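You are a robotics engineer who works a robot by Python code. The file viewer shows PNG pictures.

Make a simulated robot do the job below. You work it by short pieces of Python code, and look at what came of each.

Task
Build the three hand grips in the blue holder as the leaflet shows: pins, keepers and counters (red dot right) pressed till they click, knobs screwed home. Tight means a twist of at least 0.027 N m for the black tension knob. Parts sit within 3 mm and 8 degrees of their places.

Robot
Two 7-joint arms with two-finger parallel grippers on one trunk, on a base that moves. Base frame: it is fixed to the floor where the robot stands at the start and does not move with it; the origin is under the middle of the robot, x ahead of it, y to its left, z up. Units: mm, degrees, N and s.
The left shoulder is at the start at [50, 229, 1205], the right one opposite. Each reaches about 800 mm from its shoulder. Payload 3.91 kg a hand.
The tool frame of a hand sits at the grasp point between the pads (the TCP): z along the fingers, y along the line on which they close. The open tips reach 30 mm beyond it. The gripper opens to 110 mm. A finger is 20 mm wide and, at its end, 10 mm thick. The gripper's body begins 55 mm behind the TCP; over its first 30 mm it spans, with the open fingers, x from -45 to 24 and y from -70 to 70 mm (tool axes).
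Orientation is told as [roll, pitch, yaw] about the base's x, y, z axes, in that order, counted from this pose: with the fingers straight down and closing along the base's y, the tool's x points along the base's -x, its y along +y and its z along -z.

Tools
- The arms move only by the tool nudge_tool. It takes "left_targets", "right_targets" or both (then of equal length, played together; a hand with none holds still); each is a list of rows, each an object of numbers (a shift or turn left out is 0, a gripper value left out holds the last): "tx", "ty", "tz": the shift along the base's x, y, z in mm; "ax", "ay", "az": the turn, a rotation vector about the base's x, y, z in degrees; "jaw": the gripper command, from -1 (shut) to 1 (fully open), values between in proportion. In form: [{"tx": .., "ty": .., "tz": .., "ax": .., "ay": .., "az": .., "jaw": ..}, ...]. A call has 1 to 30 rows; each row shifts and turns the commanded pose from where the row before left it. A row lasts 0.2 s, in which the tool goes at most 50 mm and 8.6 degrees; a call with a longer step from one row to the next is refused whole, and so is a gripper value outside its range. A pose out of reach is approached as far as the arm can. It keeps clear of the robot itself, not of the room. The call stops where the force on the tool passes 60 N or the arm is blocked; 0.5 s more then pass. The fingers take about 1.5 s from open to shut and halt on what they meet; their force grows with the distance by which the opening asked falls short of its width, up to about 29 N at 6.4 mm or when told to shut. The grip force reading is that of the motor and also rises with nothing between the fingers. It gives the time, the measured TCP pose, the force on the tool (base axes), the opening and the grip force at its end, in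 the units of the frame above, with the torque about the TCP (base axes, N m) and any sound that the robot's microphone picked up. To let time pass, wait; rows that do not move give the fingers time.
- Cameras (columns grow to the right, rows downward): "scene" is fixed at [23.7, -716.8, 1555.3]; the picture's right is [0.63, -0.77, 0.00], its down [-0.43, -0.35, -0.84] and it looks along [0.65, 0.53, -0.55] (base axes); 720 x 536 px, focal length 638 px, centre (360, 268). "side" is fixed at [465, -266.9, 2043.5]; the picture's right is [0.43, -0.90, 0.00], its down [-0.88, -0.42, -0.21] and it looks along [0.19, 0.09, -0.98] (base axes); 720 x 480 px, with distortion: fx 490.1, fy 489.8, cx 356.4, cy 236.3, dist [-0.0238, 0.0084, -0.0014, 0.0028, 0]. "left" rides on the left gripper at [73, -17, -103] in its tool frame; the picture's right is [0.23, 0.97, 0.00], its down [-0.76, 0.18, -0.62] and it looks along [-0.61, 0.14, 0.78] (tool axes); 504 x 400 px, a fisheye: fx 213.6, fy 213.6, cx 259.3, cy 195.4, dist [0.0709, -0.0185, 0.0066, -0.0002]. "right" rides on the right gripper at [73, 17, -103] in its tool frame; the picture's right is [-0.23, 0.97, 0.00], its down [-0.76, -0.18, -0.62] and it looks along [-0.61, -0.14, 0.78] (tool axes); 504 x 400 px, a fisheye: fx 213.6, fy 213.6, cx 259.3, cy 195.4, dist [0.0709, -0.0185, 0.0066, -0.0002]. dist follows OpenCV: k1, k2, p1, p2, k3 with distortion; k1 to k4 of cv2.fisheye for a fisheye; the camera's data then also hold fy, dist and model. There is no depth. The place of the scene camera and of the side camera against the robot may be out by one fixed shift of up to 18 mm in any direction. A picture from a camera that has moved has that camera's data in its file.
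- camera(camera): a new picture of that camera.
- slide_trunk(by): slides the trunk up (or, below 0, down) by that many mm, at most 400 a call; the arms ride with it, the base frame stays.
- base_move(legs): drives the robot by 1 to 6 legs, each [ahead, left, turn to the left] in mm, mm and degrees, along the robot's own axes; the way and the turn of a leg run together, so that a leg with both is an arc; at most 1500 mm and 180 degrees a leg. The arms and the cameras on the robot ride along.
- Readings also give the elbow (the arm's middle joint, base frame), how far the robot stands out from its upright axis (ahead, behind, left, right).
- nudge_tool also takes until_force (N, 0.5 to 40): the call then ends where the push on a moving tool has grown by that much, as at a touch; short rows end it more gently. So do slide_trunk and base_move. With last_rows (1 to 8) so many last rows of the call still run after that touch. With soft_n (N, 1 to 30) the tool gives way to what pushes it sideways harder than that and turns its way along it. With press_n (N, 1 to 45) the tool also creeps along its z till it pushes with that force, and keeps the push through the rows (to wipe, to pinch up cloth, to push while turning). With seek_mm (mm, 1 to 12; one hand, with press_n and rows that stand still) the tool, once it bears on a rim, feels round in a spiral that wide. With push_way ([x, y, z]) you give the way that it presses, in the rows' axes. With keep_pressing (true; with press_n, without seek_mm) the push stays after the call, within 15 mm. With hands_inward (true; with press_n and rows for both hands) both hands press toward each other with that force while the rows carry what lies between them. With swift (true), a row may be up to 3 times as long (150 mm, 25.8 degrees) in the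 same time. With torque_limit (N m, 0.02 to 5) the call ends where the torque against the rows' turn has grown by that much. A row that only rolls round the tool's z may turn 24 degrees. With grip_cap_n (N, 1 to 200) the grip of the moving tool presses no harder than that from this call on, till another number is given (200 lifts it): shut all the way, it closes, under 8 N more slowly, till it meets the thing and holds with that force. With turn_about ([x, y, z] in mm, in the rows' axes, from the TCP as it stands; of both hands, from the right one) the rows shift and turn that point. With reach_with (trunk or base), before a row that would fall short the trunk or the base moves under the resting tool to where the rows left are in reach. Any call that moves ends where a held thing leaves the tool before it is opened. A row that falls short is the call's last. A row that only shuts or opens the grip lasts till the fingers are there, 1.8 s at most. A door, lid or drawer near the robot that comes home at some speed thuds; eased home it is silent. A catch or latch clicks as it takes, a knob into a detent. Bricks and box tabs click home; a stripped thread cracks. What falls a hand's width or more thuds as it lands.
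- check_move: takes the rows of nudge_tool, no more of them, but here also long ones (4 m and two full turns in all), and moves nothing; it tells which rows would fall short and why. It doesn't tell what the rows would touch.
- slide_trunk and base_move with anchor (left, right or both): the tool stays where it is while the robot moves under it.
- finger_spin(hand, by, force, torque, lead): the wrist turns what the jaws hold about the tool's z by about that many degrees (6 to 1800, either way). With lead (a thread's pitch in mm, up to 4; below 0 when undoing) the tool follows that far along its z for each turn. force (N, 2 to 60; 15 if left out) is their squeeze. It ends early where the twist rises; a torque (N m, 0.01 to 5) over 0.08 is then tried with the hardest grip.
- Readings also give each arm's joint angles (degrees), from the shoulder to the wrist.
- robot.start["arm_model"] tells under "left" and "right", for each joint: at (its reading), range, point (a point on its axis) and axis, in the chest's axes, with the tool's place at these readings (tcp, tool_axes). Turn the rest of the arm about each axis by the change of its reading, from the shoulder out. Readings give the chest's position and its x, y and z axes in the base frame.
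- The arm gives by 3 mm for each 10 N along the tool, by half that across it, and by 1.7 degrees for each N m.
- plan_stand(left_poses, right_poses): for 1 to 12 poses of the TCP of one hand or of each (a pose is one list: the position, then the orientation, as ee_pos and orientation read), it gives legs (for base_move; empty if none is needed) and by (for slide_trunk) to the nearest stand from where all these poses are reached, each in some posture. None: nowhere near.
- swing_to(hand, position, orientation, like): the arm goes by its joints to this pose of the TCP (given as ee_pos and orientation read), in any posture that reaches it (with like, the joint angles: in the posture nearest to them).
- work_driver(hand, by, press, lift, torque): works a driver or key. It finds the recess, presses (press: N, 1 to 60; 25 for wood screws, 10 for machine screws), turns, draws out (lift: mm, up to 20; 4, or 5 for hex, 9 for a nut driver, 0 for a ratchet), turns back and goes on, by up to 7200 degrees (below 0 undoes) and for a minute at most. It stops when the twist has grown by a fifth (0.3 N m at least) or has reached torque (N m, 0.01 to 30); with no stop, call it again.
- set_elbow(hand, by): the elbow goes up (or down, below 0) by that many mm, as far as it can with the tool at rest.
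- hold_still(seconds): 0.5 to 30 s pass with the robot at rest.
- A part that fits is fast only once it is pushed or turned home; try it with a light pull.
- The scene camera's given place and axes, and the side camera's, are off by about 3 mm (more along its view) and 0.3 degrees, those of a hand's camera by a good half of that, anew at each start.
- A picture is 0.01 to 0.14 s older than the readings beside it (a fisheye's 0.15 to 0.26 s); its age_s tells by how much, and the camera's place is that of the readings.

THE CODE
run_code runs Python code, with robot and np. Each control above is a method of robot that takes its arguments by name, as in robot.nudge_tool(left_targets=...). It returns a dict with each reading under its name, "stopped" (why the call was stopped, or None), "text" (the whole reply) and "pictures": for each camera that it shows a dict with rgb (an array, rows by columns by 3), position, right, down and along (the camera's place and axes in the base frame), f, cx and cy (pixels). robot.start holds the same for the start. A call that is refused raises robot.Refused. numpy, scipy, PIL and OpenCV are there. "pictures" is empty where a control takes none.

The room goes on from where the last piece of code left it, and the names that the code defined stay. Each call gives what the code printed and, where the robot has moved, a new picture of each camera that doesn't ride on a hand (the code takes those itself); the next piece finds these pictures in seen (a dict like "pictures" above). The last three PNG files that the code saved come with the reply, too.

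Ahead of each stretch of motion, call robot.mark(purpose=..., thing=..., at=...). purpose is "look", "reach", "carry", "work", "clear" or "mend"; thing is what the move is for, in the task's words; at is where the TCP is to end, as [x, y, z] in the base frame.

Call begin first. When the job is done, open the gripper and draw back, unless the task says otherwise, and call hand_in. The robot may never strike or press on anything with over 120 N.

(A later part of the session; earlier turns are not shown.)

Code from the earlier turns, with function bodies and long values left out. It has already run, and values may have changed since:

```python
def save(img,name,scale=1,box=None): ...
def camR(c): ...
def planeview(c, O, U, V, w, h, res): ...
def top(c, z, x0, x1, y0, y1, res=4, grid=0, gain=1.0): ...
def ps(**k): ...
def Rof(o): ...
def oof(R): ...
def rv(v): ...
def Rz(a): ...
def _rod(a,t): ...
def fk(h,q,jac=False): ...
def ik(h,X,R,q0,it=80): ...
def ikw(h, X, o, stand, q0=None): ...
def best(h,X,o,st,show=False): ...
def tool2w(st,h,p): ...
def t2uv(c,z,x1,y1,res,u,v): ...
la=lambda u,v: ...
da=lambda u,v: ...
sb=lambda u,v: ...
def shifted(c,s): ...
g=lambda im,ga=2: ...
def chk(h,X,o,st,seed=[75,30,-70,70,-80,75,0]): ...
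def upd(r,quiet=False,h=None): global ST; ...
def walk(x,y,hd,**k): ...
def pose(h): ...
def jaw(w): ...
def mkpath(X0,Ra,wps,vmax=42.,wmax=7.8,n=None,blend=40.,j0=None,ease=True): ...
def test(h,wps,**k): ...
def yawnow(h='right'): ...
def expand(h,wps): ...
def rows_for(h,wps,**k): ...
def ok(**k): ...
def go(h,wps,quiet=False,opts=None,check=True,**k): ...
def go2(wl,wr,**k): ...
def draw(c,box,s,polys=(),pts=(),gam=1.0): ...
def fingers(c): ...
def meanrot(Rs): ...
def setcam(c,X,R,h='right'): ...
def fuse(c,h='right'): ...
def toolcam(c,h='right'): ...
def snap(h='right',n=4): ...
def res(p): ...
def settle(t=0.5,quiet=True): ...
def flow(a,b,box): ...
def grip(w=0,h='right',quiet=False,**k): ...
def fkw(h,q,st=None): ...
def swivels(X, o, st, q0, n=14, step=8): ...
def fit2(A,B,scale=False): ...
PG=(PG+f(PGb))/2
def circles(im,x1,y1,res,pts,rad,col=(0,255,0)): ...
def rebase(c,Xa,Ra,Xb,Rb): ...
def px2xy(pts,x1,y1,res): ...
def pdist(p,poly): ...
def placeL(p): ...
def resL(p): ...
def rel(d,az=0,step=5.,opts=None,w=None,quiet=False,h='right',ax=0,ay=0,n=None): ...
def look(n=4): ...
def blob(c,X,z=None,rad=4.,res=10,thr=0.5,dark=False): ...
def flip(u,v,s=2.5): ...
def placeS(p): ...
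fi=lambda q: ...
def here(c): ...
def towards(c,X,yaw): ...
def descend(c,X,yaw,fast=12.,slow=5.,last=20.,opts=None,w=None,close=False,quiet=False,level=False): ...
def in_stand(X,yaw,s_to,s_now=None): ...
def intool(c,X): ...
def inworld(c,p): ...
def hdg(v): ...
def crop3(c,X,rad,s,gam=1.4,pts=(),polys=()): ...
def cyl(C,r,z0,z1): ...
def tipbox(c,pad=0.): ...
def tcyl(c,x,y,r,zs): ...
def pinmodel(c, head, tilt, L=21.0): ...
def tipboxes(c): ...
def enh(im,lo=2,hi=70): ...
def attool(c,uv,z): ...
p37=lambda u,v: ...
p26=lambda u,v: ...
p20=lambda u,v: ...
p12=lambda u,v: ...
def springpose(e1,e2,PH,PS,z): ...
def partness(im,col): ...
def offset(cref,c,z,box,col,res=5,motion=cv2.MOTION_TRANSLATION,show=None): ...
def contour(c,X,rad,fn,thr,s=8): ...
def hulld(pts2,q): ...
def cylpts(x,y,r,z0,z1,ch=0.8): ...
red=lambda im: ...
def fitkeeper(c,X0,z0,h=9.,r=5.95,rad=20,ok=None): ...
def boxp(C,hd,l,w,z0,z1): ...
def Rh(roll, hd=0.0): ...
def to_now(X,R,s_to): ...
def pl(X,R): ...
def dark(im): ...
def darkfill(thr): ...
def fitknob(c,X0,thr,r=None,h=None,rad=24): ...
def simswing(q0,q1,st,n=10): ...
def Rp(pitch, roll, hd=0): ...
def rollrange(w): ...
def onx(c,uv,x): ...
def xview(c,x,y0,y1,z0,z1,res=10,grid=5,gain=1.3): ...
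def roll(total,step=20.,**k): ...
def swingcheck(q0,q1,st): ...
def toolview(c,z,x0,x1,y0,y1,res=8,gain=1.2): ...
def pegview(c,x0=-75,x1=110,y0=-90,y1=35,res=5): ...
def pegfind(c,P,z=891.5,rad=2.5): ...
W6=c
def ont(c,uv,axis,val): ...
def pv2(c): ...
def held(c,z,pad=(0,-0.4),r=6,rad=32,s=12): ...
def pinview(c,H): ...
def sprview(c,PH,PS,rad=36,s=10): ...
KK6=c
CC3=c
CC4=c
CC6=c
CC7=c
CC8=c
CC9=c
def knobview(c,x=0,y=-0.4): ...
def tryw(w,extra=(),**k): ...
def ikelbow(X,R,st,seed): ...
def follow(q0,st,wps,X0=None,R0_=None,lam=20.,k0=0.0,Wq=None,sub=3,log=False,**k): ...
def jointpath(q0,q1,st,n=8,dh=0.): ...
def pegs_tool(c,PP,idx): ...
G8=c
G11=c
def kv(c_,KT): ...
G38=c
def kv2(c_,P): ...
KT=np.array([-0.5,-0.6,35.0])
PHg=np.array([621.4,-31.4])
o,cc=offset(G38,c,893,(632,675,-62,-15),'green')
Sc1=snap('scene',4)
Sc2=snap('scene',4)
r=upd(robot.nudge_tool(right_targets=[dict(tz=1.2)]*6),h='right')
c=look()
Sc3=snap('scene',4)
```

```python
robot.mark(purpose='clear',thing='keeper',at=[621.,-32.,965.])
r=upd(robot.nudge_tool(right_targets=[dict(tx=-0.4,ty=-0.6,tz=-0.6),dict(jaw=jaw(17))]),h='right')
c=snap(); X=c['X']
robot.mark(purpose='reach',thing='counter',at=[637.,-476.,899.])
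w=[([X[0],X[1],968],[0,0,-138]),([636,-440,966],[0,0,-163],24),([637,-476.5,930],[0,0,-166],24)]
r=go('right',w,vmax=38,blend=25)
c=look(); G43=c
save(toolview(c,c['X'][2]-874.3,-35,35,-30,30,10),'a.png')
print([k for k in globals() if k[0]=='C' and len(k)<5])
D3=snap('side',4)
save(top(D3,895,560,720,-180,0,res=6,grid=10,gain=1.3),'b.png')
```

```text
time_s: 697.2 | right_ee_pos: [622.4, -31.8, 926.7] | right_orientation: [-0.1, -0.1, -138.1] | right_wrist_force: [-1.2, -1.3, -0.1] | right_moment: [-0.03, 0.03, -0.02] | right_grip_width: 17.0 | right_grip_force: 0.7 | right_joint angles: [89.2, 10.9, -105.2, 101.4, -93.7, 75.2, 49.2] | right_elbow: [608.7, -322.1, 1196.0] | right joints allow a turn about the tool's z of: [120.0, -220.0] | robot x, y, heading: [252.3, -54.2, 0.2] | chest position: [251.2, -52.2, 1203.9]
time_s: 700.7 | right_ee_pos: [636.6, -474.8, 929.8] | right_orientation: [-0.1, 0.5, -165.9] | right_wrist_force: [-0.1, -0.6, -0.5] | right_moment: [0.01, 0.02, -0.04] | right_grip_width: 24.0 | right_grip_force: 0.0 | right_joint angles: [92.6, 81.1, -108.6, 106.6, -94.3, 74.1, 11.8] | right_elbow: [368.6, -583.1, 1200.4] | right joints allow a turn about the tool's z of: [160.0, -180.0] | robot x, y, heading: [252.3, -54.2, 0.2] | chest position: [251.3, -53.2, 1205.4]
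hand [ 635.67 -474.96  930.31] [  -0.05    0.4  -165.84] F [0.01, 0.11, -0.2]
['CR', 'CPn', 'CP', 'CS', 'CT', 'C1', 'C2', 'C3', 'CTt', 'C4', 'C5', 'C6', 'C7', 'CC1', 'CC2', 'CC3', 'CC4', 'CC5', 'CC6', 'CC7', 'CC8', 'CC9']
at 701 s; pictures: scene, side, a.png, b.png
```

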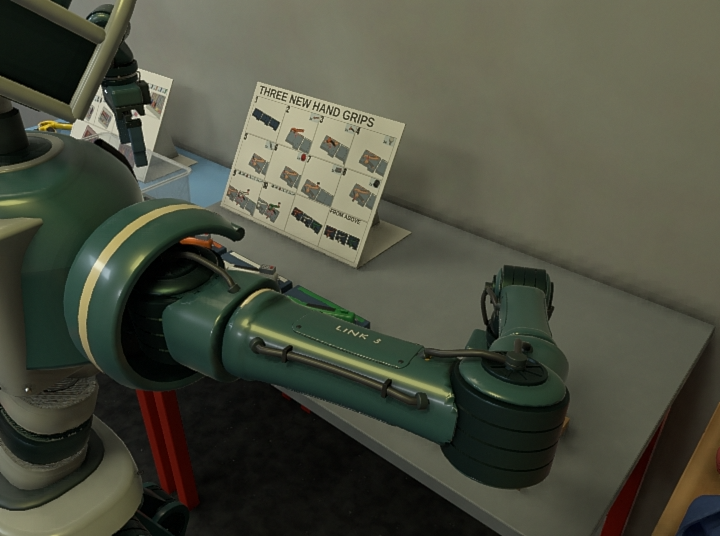

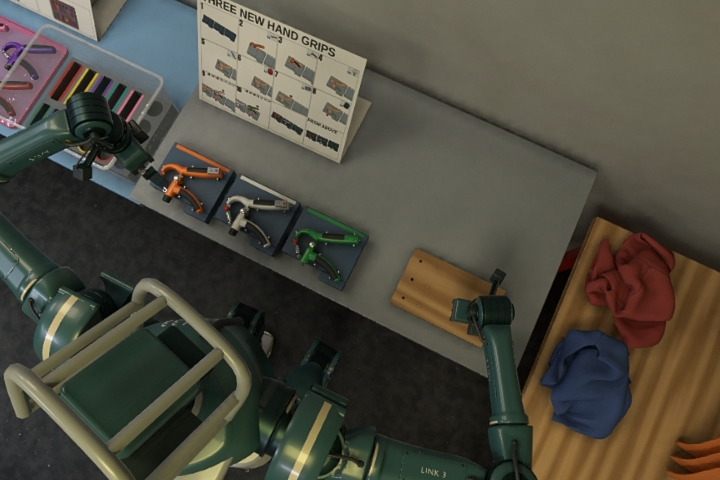

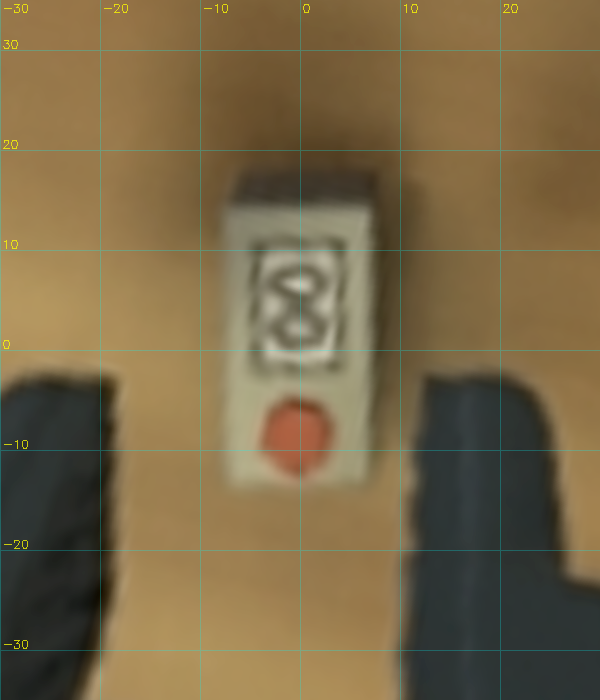

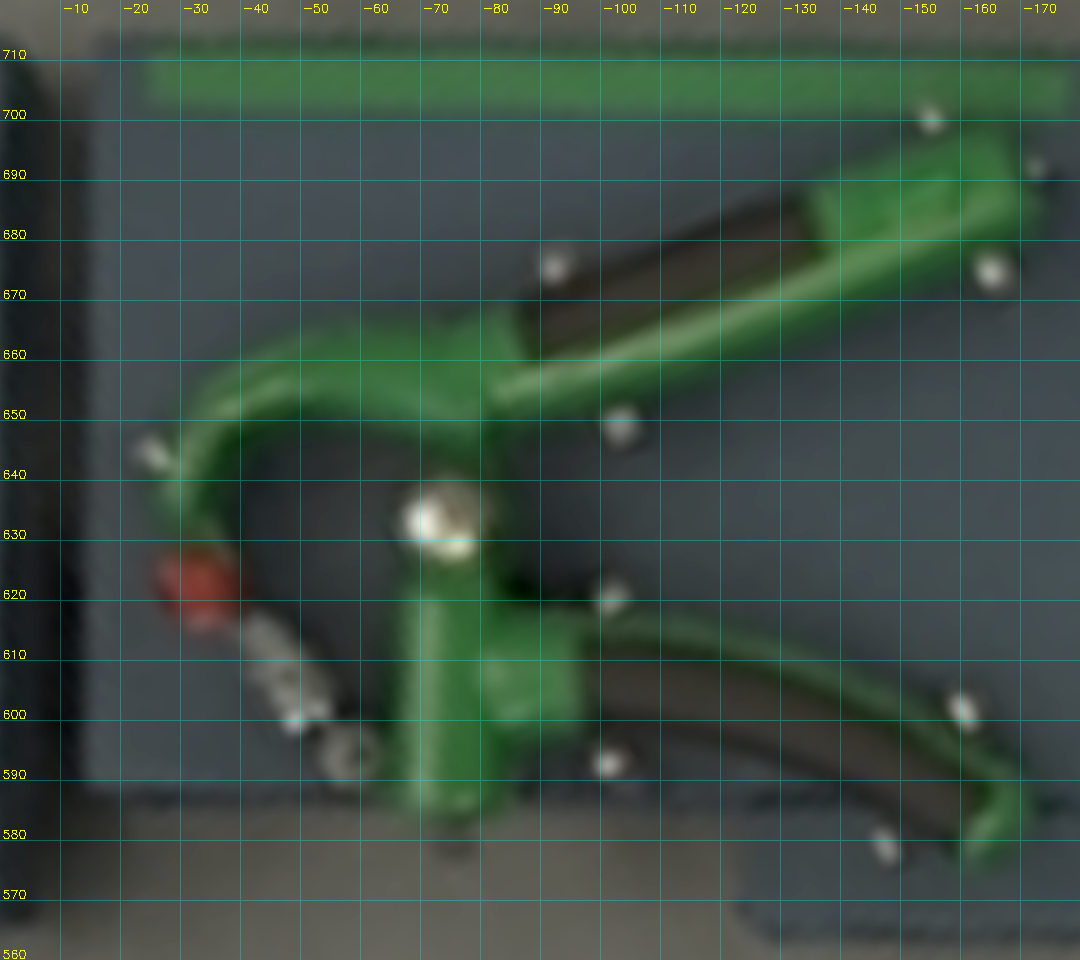

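```python
for n in ['CC1','CC2','CC3','CC4','CC5','CC6','CC7','CC8','CC9']:
    print(n,globals()[n]['X'],oof(globals()[n]['R']),globals()[n]['w'])
Cc=inworld(c,[0.4,-0.1,c['X'][2]-874.3]); T=Cc-c['R']@np.array([0,-0.4,0]); T[2]=899.3
T[:2]+=(c['X'][:2]-[637,-476.5])*0.4; print(T)
r=descend(c,T,-166.2,fast=10,slow=5,last=10)
c=snap(); print(c['X'],oof(c['R']))
G44=c
r=grip(0)
c=look(); G45=c
save(np.hstack([toolview(G44,G44['X'][2]-874.3,-25,25,-20,20,12),toolview(c,c['X'][2]-874.3,-25,25,-20,20,12),toolview(CC3,CC3['X'][2]-874.3,-25,25,-20,20,12)]),'a.png')
```

```text
CC1 [ 699.41 -453.31  934.5 ] [ -0.07   0.02 -66.86] 23.7
CC2 [ 703.89 -453.98  901.23] [ -0.03   0.11 -67.37] 23.7
CC3 [ 702.14 -453.03  898.88] [ -0.06   0.12 -67.39] 14.4
CC4 [692.2   37.97 966.63] [ -0.05   0.19 -69.06] 14.3
CC5 [645.82  39.09 924.65] [ -0.13  -0.05 -68.44] 14.3
CC6 [657.27  42.95 925.95] [ -0.13  -0.04 -68.43] 14.3
CC7 [689.18  40.01 944.56] [  0.13   0.11 -68.53] 14.3
CC8 [688.71  40.22 942.96] [  0.15   0.11 -68.49] 14.3
CC9 [690.92  39.42 938.27] [ -0.62  -0.12 -68.52] 14.3
[ 635.96 -474.39  899.3 ]
time_s: 702.5 | right_ee_pos: [638.4, -476.5, 899.8] | right_orientation: [-0.1, 0.3, -166.3] | right_wrist_force: [-0.2, 0.2, -0.2] | right_moment: [0.01, 0.0, 0.0] | right_grip_width: 24.0 | right_grip_force: 0.1 | right_joint angles: [88.7, 79.2, -110.1, 104.5, -95.9, 69.1, 12.6] | right_elbow: [379.5, -584.2, 1196.1] | right joints allow a turn about the tool's z of: [160.0, -180.0] | robot x, y, heading: [252.3, -54.2, 0.2] | chest position: [251.3, -53.2, 1205.3]
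[ 637.89 -475.61  899.4 ] [  -0.08    0.26 -166.29]
time_s: 703.0 | right_ee_pos: [638.3, -476.6, 899.7] | right_orientation: [0.0, 0.3, -166.3] | right_wrist_force: [0.0, -0.2, -0.1] | right_mean force: [-0.26, -0.16, 0.16] | right_moment: [0.0, -0.04, -0.02] | right_grip_width: 14.4 | right_grip_force: 29.5 | right_joint angles: [88.7, 79.2, -110.1, 104.5, -95.9, 69.1, 12.6] | right_elbow: [379.5, -584.2, 1196.1] | right joints allow a turn about the tool's z of: [160.0, -180.0] | robot x, y, heading: [252.3, -54.2, 0.2] | chest position: [251.3, -53.2, 1205.3]
hand [ 637.89 -475.62  899.4 ] [  -0.08    0.26 -166.29] F [0.03, -0.46, 0.3]
at 704 s; pictures: scene, side, a.png
```

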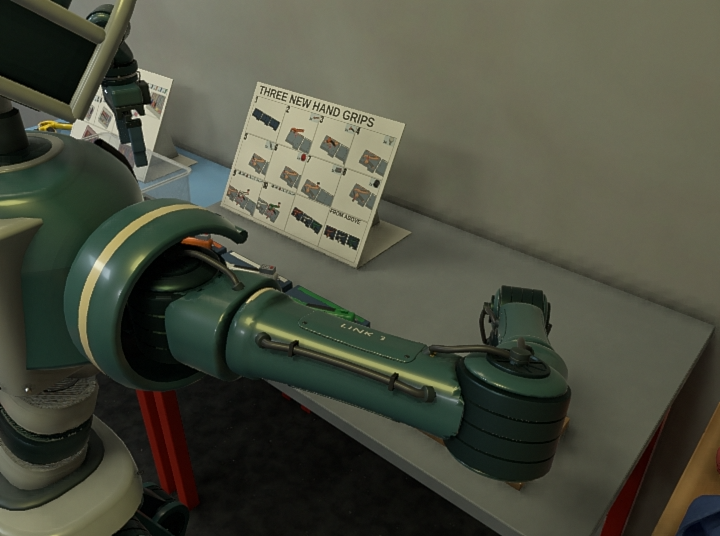

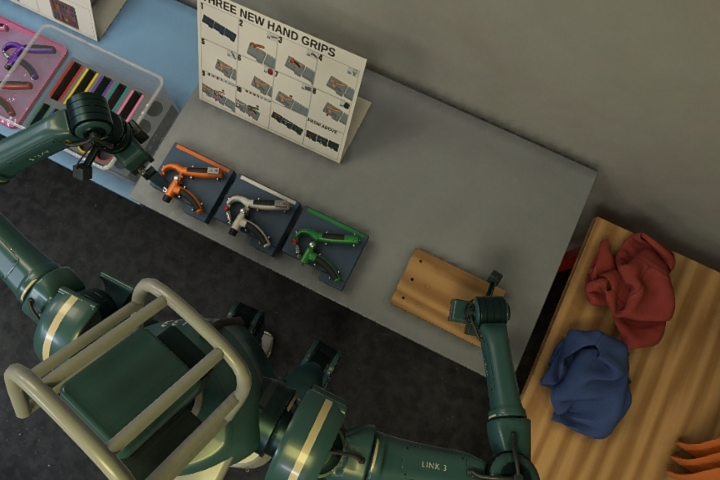

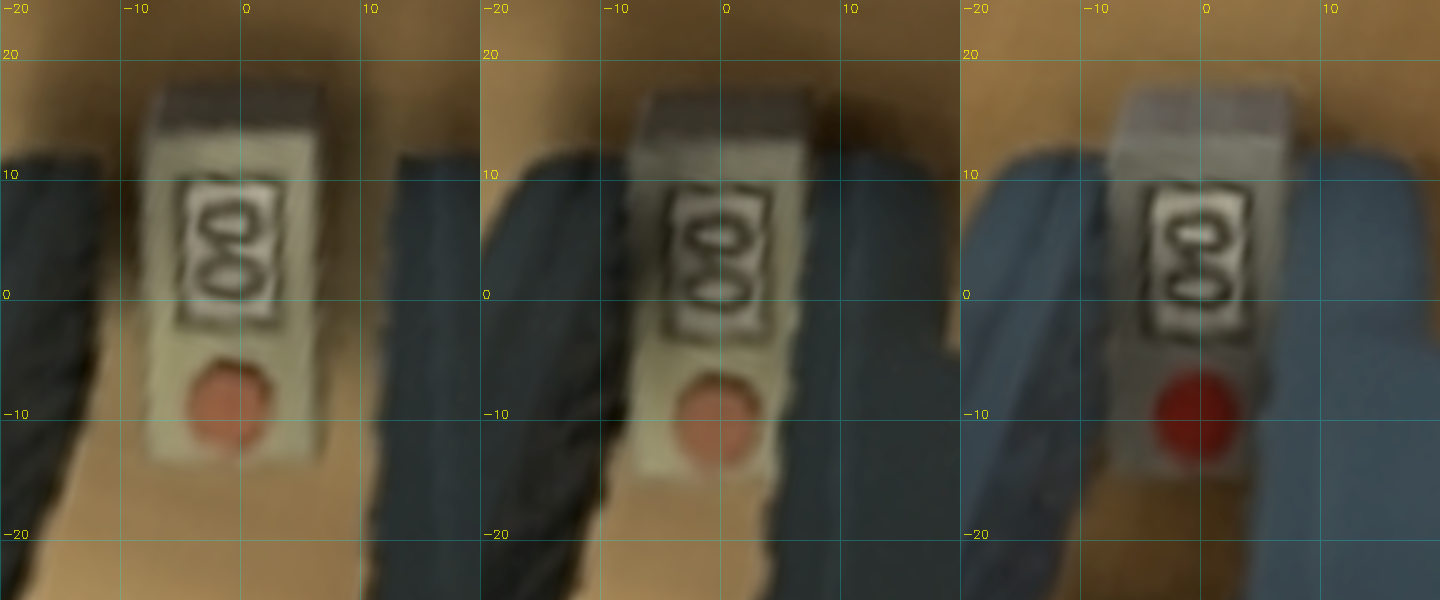

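```python
CTg=np.array([-0.7,-0.3,35.6]); LG=np.array([687.0,-150.6])
R=Rof([0,0,-68.8]); T=np.r_[LG,903]-R@CTg; print(T)
robot.mark(purpose='carry',thing='counter',at=[float(v) for v in T])
X=c['X']
w=[([X[0],X[1],930],[0,0,-166.3]),([X[0]+5,X[1]+40,968],[0,0,-155]),([T[0]-4,T[1]-35,976],[0,0,-74]),([T[0],T[1],967],[0,0,-68.8])]
r=go('right',w,vmax=36,blend=25)
c=look(); G46=c
def lugv(c_,L,hd):
    return crop3(c_,np.r_[L,915],34,10,gam=1.5,polys=boxp(L,hd,16,5,903,908))[0]
save(np.hstack([lugv(c,LG,111.2),lugv(CC4,[689.6,39.2],111.3)]),'a.png')
im=top(c,908,665,710,-175,-120,res=13,grid=5,gain=1.6); im2=top(CC4,908,667.6,712.6,14.8,69.8,res=13,grid=5,gain=1.2)
save(np.hstack([im,im2]),'b.png')
print(inworld(c,CTg))
```

```text
[ 687.03 -149.84  938.6 ]
time_s: 707.0 | right_ee_pos: [682.1, -149.8, 967.3] | right_orientation: [0.2, 0.1, -68.6] | right_wrist_force: [0.7, 0.2, 1.0] | right_moment: [0.01, 0.01, 0.01] | right_grip_width: 14.4 | right_grip_force: 29.4 | right_joint angles: [94.0, 30.5, -104.0, 103.8, -89.5, 77.3, -38.7] | right_elbow: [577.4, -422.2, 1220.9] | right joints allow a turn about the tool's z of: [210.0, -130.0] | robot x, y, heading: [252.2, -54.2, 0.2] | chest position: [251.2, -52.8, 1206.4]
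hand [ 682.74 -150.13  967.57] [  0.07   0.11 -68.73] F [-0.04, -0.43, 0.07]
[ 682.73 -150.82  931.97]
at 707 s; pictures: scene, side, a.png, b.png
```

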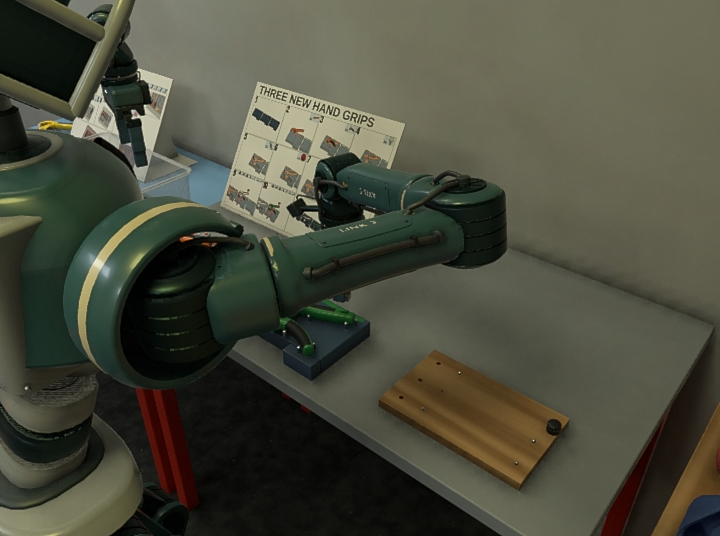

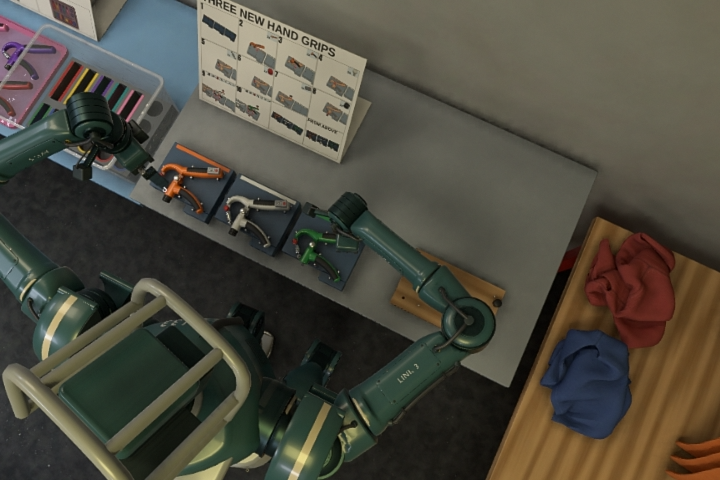

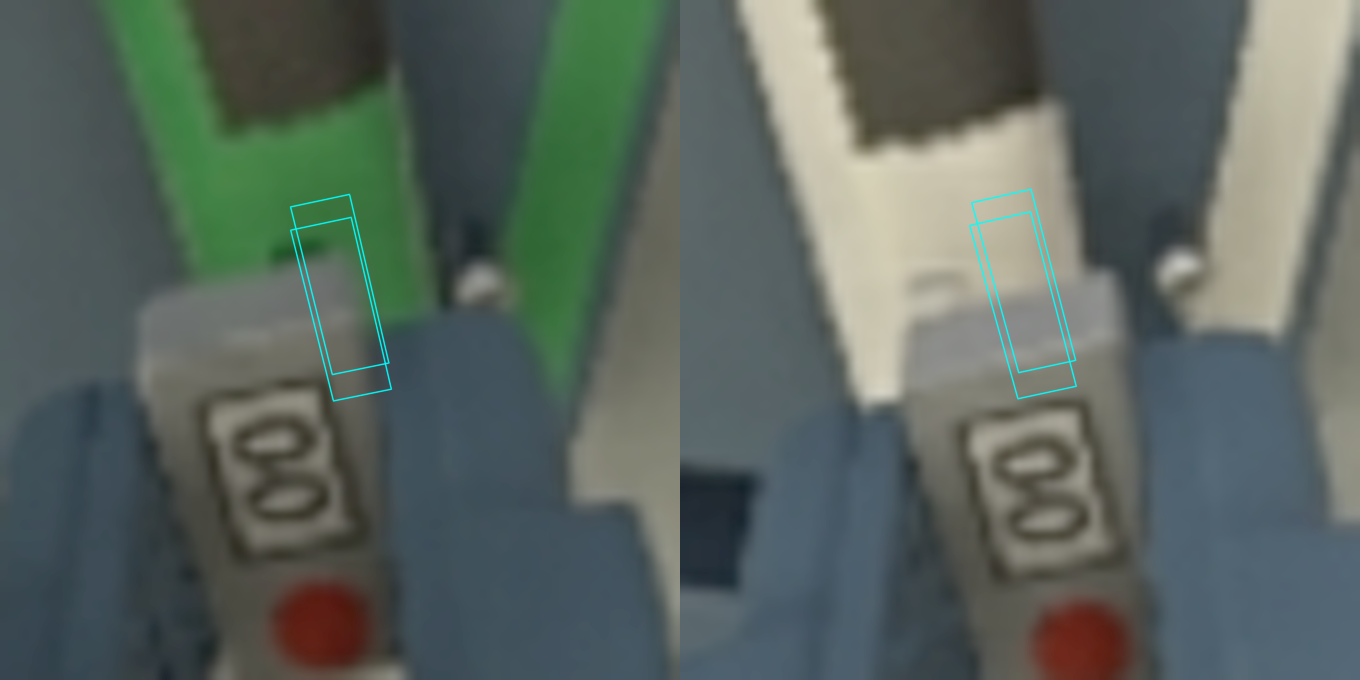

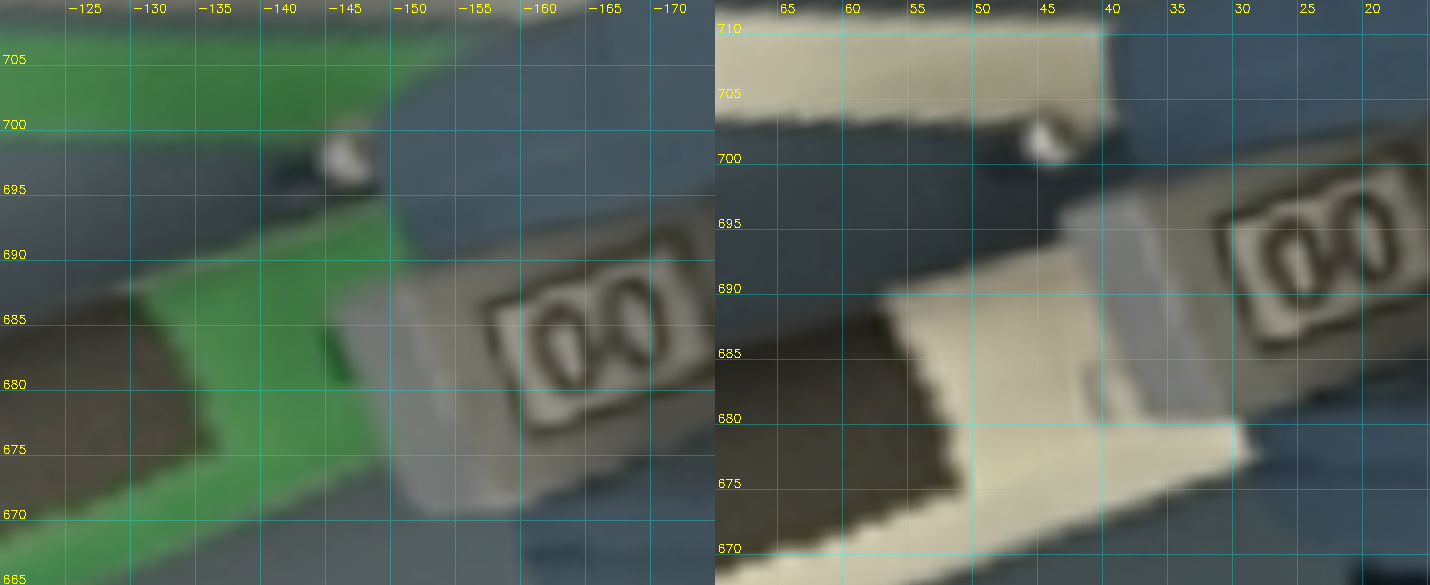

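```python
for nm in ('G8','G46'):
    cc_=globals()[nm]; print(nm,[np.round(pegfind(cc_,PG[i]+[-0.5,0.5],rad=3)[:2]-PG[i],1) for i in (0,1,2,4,6,7)])
print(offset(G8,c,897,(640,695,-135,-75),'green'))
print(offset(G8,c,893,(615,675,-62,-15),'green'))
ims=[]
for cc_ in (G8,G11,c):
    im=top(cc_,904.5,668,706,-168,-124,res=11,grid=5,gain=1.8); ims.append(im)
save(np.hstack(ims),'a.png')
ims=[]
for cc_ in (W6,CC6,CC7):
    im=top(cc_,904.5,670.8,708.8,22,66,res=11,grid=5,gain=1.1); ims.append(im)
save(np.hstack(ims),'b.png')
print(c['position'])
```

```text
G8 [array([0.9, 1.3]), array([-0.1,  1.4]), array([-0.3,  1.6]), array([-0.4,  1.6]), array([0.2, 1.5]), array([0.4, 1.3])]
G46 [array([4.5, 5.5]), array([-1.1, -0.8]), array([-1.8, -0.8]), array([-1.9, -0.2]), array([-1.2, -0.9]), array([-1.2, -0.7])]
(array([-1.33, -1.96], dtype=float32), 0.975)
(array([ 3.11, -9.79], dtype=float32), 0.588)
[ 671.76  -77.11 1069.99]
at 707 s; pictures: a.png, b.png
```

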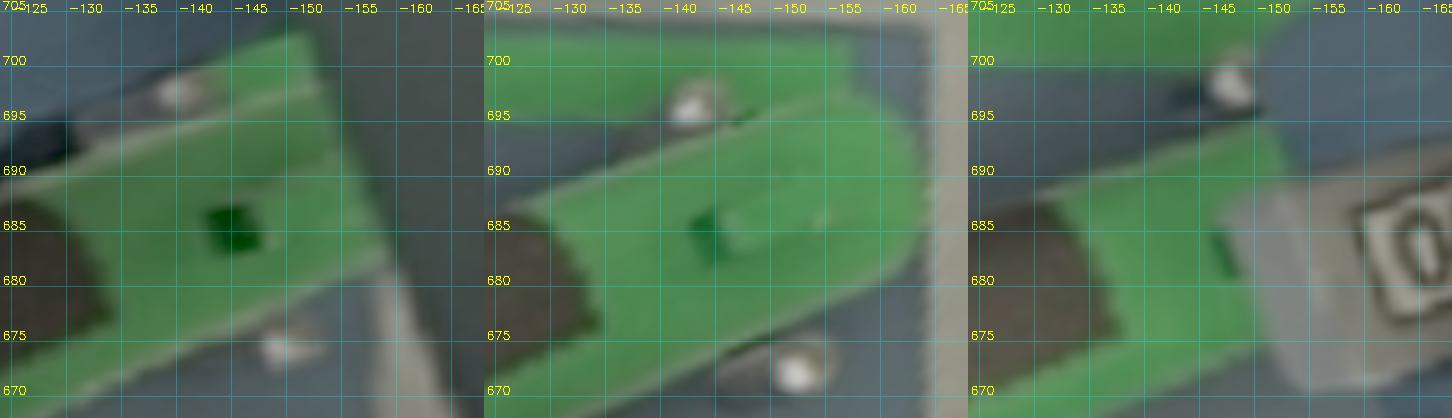

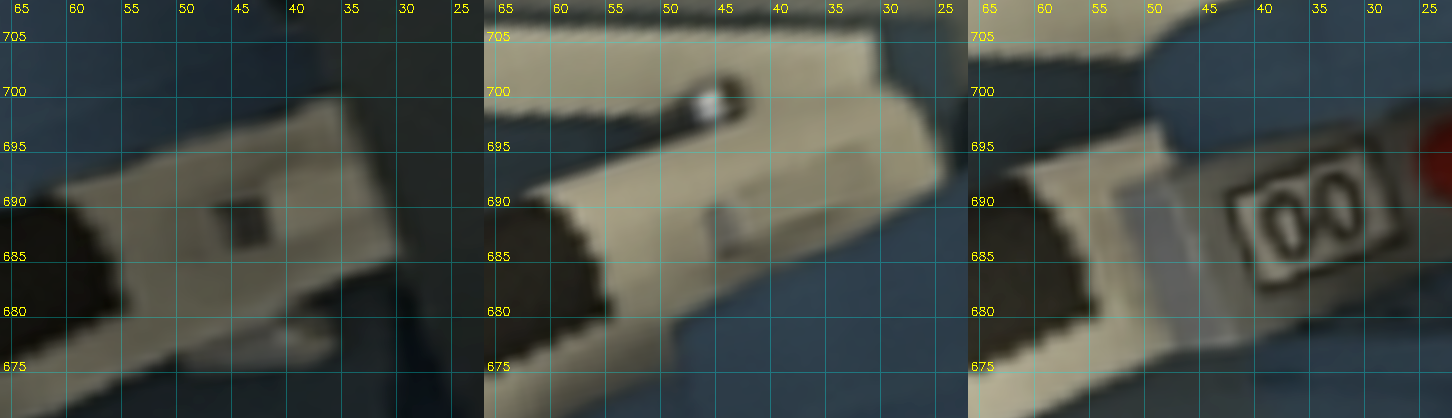

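```python
r=upd(robot.nudge_tool(right_targets=[dict(tx=0.0,ty=-1.8,tz=-8.),dict(tz=-8.),dict(tz=-4.)],until_force=3),h='right')
c=look(); G47=c
o,cc=offset(G46,c,897,(640,695,-135,-75),'green'); print(o,cc, inworld(c,CTg))
def pv3(c_): return toolview(c_,c_['X'][2]-901,-5,75,-22,22,10,gain=1.5 if c_ is not CC9 else 1.1)
save(np.hstack([pv3(c),pv3(CC9),pv3(CC7)]),'a.png')
```

```text
time_s: 708.7 | right_ee_pos: [684.1, -150.6, 946.2] | right_orientation: [0.1, 0.2, -68.7] | right_wrist_force: [-0.9, -0.4, -0.9] | right_moment: [-0.01, -0.01, -0.01] | right_grip_width: 14.4 | right_grip_force: 29.3 | right_joint angles: [91.8, 30.5, -105.2, 103.0, -91.7, 75.5, -38.8] | right_elbow: [579.8, -423.3, 1208.9] | right joints allow a turn about the tool's z of: [210.0, -130.0] | robot x, y, heading: [252.3, -54.2, 0.2] | chest position: [251.2, -52.9, 1206.4]
hand [ 684.5  -150.27  947.03] [  0.12   0.16 -68.69] F [-0.23, -0.18, 0.27]
[1.08 2.37] 0.999 [ 684.51 -150.91  911.43]
at 709 s; pictures: scene, side, a.png
```

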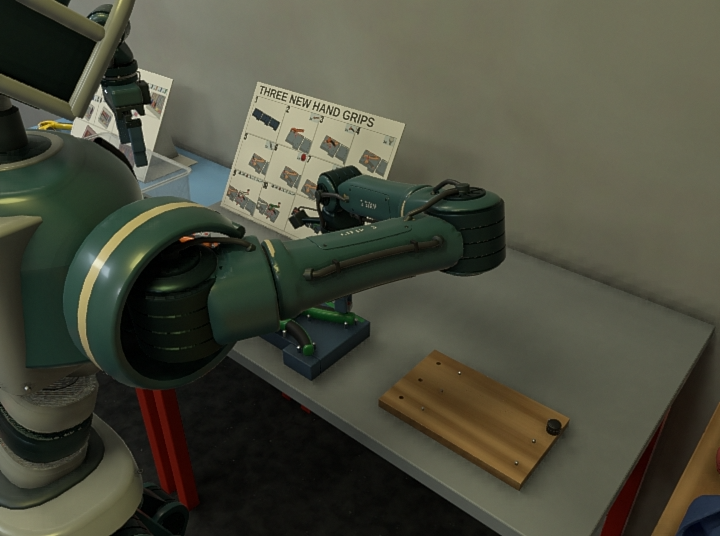

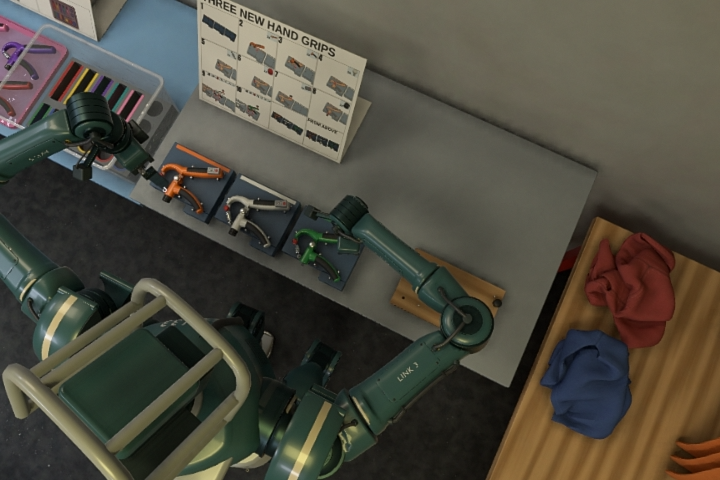

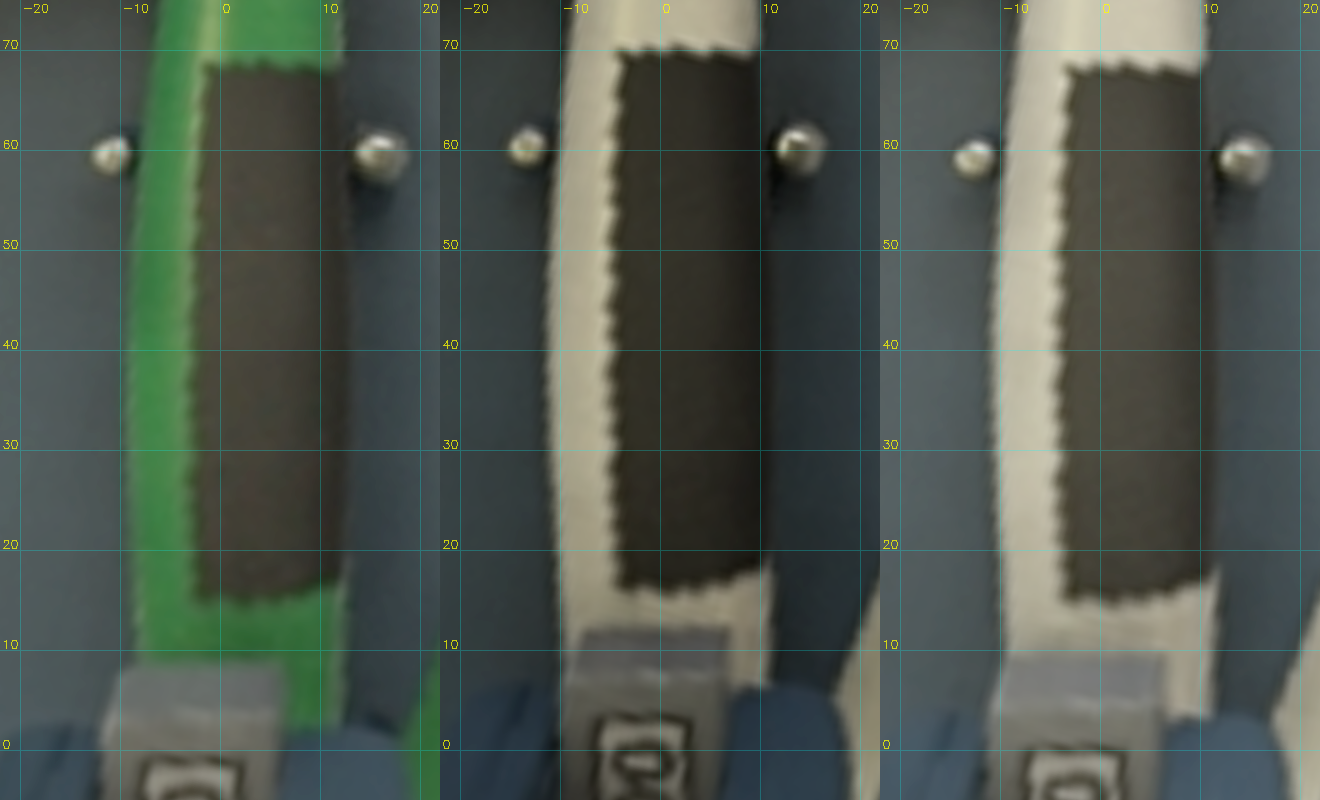

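```python
d=c['R']@np.array([-1.0,1.5,0]); print(d)
r=upd(robot.nudge_tool(right_targets=[dict(tx=float(d[0]),ty=float(d[1]),az=-0.5,tz=-1.0),dict(tz=-0.7)],until_force=3),h='right')
c=snap(); G48=c; print(c['X'])
save(np.hstack([pv3(c),pv3(CC9),pv3(CC7)]),'a.png')
o,cc=offset(G47,c,897,(640,695,-135,-75),'green'); print(o,cc, 'moved',intool(G47,c['X']-np.r_[o,0]))
```

```text
[ 1.76 -0.39  0.  ]
time_s: 709.9 | right_ee_pos: [686.2, -151.7, 946.3] | right_orientation: [0.3, -0.3, -69.2] | right_wrist_force: [0.3, 0.3, 0.2] | right_moment: [-0.01, 0.01, 0.01] | right_grip_width: 14.4 | right_grip_force: 29.3 | right_joint angles: [91.8, 30.3, -105.4, 102.7, -92.1, 75.6, -38.4] | right_elbow: [572.8, -423.5, 1212.5] | right joints allow a turn about the tool's z of: [210.0, -130.0] | robot x, y, heading: [252.3, -54.2, 0.2] | chest position: [251.2, -52.8, 1206.4]
[ 686.42 -151.81  946.31]
[ 1.34 -0.86] 0.998 moved [-0.86  0.29  0.72]
at 710 s; pictures: scene, side, a.png
```

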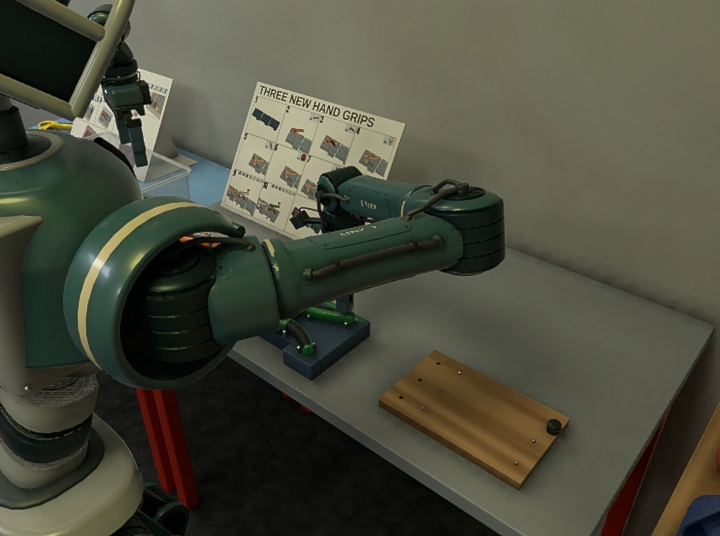

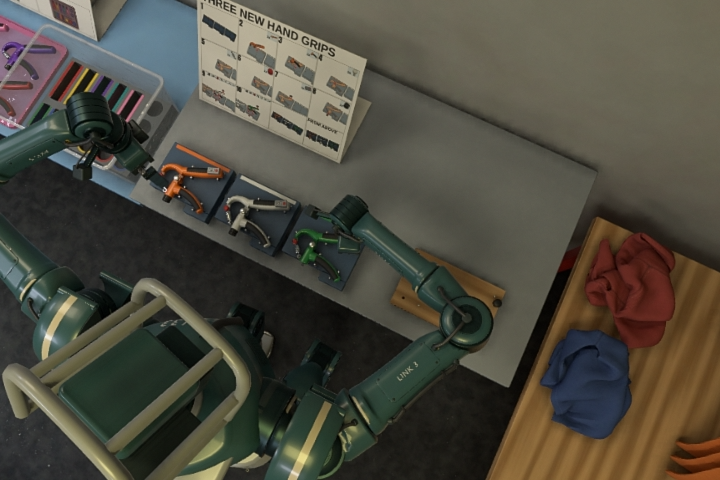

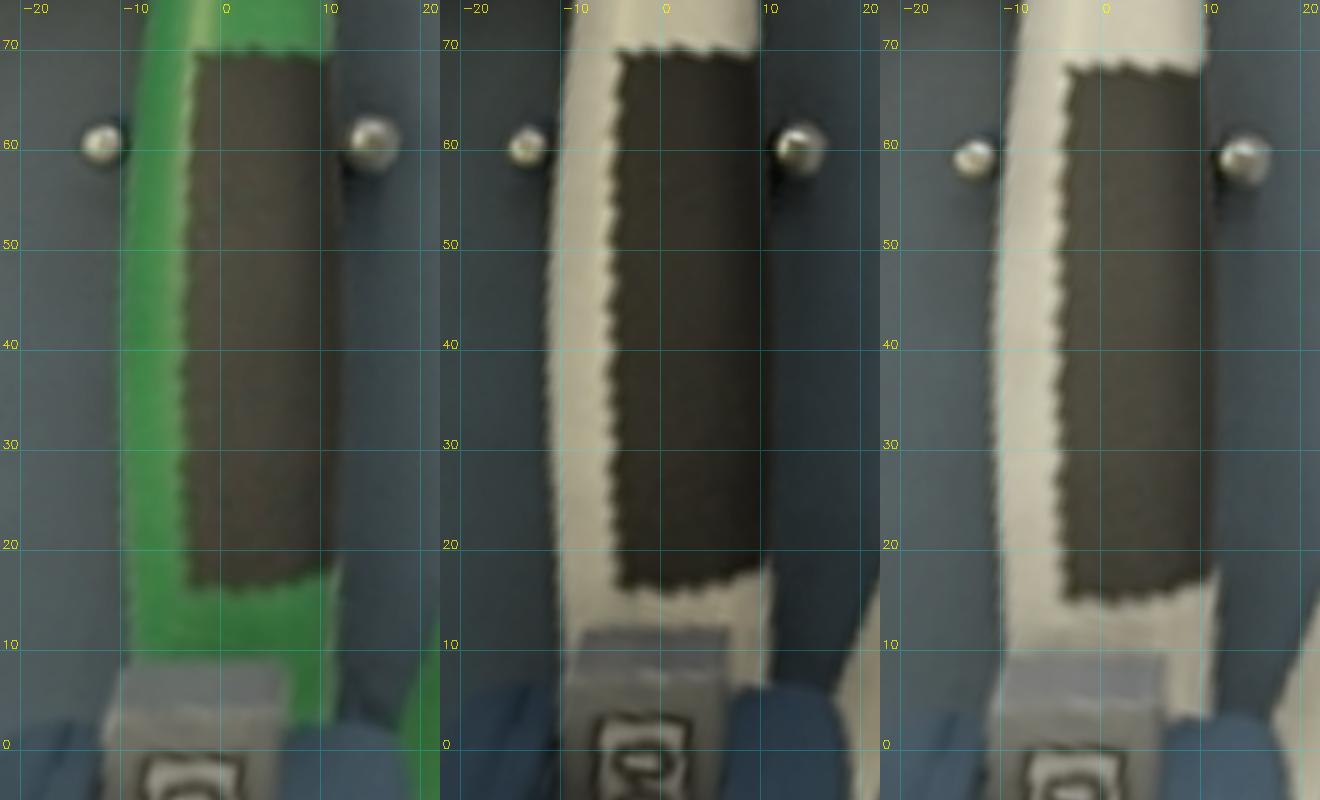

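```python
robot.mark(purpose='work',thing='counter',at=[687.,-151.6,938.6])
d=c['R']@np.array([0.1,0.6,0])
r=upd(robot.nudge_tool(right_targets=[dict(tx=float(d[0]),ty=float(d[1]),tz=-1.0)]+[dict(tz=-1.1)]*7,until_force=4),h='right'); print(r['stopped'])
c=look(); G49=c
save(np.hstack([pv3(c),pv3(CC9),pv3(CC8)]),'a.png')
```

```text
time_s: 711.8 | right_ee_pos: [688.2, -150.8, 942.1] | right_orientation: [0.3, -0.3, -69.2] | right_wrist_force: [0.8, -0.3, 1.1] | right_moment: [0.02, 0.0, 0.0] | right_grip_width: 14.4 | right_grip_force: 29.8 | right_joint angles: [91.4, 30.0, -105.5, 102.0, -92.3, 75.4, -38.7] | right_elbow: [582.2, -420.5, 1209.1] | right joints allow a turn about the tool's z of: [210.0, -130.0] | robot x, y, heading: [252.3, -54.2, 0.2] | chest position: [251.1, -52.9, 1206.4] | stopped in row 7 (right hand): the force on the tool changed by as much as was asked; the commanded pose now lies on the row's line, as far along as the tool got
stopped in row 7 (right hand): the force on the tool changed by as much as was asked; the commanded pose now lies on the row's line, as far along as the tool got
hand [ 688.24 -151.52  942.76] [  0.22  -0.29 -69.2 ] F [0.26, -0.13, 0.57]
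at 712 s; pictures: scene, side, a.png
```

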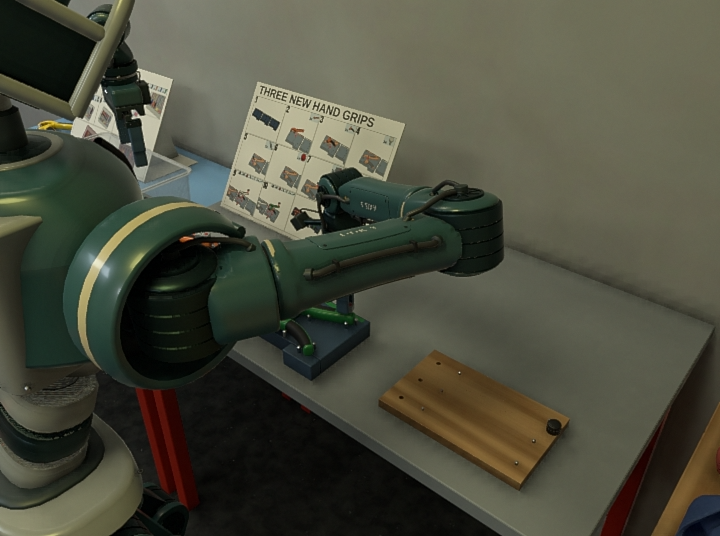

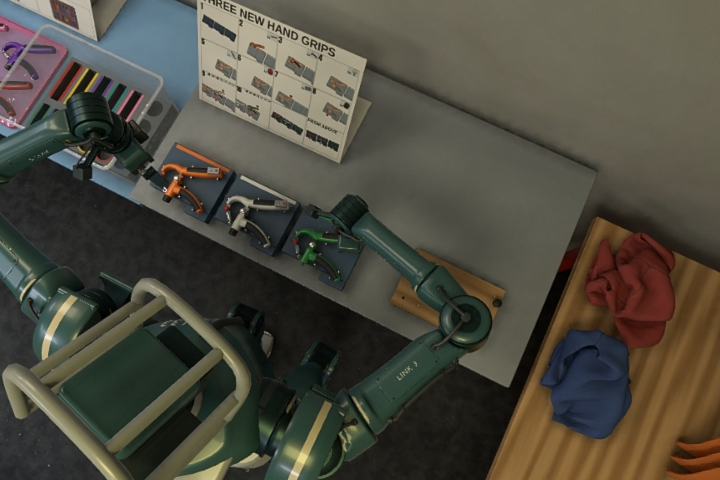

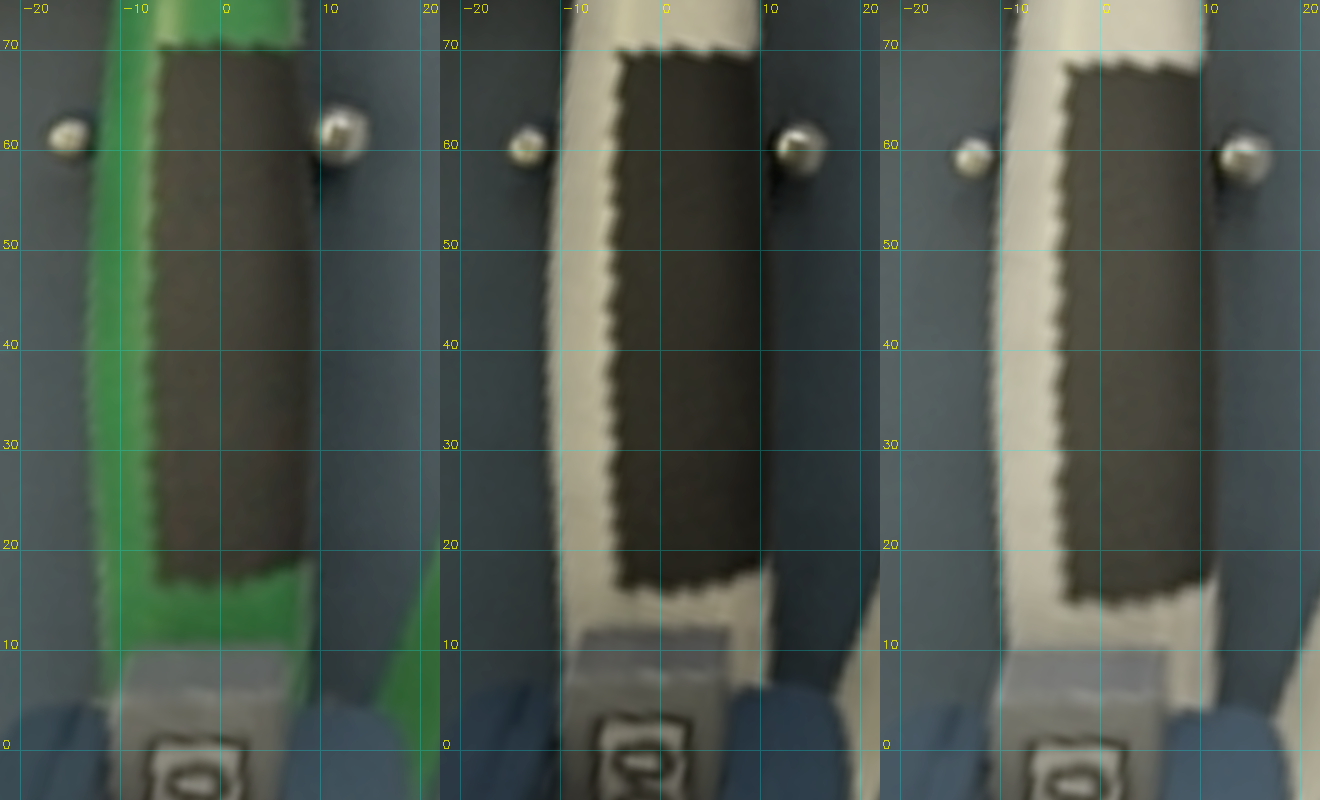

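```python
d=c['R']@np.array([0.5,-1.7,0])
r=upd(robot.nudge_tool(right_targets=[dict(tx=float(d[0]),ty=float(d[1]),tz=0.3),dict(tz=0.)]),h='right')
c=snap(); G50=c
r=upd(robot.nudge_tool(right_targets=[dict(tz=0.)]*3,press_n=20,seek_mm=2.5),h='right'); print(r['stopped'])
c=look(); G51=c
save(np.hstack([pv3(G50),pv3(c),pv3(CC9)]),'a.png')
```

```text
time_s: 712.8 | right_ee_pos: [686.9, -152.2, 943.0] | right_orientation: [0.3, -0.3, -69.2] | right_wrist_force: [0.9, 0.2, -0.1] | right_moment: [-0.01, 0.0, 0.0] | right_grip_width: 14.4 | right_grip_force: 29.2 | right_joint angles: [91.4, 30.2, -105.5, 102.6, -92.5, 75.3, -38.3] | right_elbow: [578.0, -420.6, 1207.8] | right joints allow a turn about the tool's z of: [210.0, -130.0] | robot x, y, heading: [252.3, -54.2, 0.2] | chest position: [251.1, -52.9, 1206.4]
time_s: 714.6 | right_ee_pos: [687.2, -151.6, 938.0] | right_orientation: [-0.1, 0.2, -69.1] | right_wrist_force: [-0.6, -1.3, 2.8] | right_mean force: [-0.48, -0.93, 6.76] | right_moment: [0.01, 0.05, 0.08] | right_grip_width: 14.4 | right_grip_force: 29.0 | right_joint angles: [90.7, 30.1, -105.4, 101.8, -92.3, 75.0, -39.1] | right_elbow: [579.6, -420.1, 1206.8] | right joints allow a turn about the tool's z of: [210.0, -130.0] | the right tool went since the first touch: [0.6, 0.4, -0.8] | robot x, y, heading: [252.3, -54.2, 0.2] | chest position: [250.8, -53.0, 1206.2] | heard: snap | stopped in row 3 (right hand): it sank and bears again, or is held from two sides; the commanded pose is now the measured one
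stopped in row 3 (right hand): it sank and bears again, or is held from two sides; the commanded pose is now the measured one
hand [ 687.38 -151.75  937.87] [ -0.05   0.3  -69.12] F [-0.23, -0.98, 2.51]
at 715 s; pictures: scene, side, a.png
```

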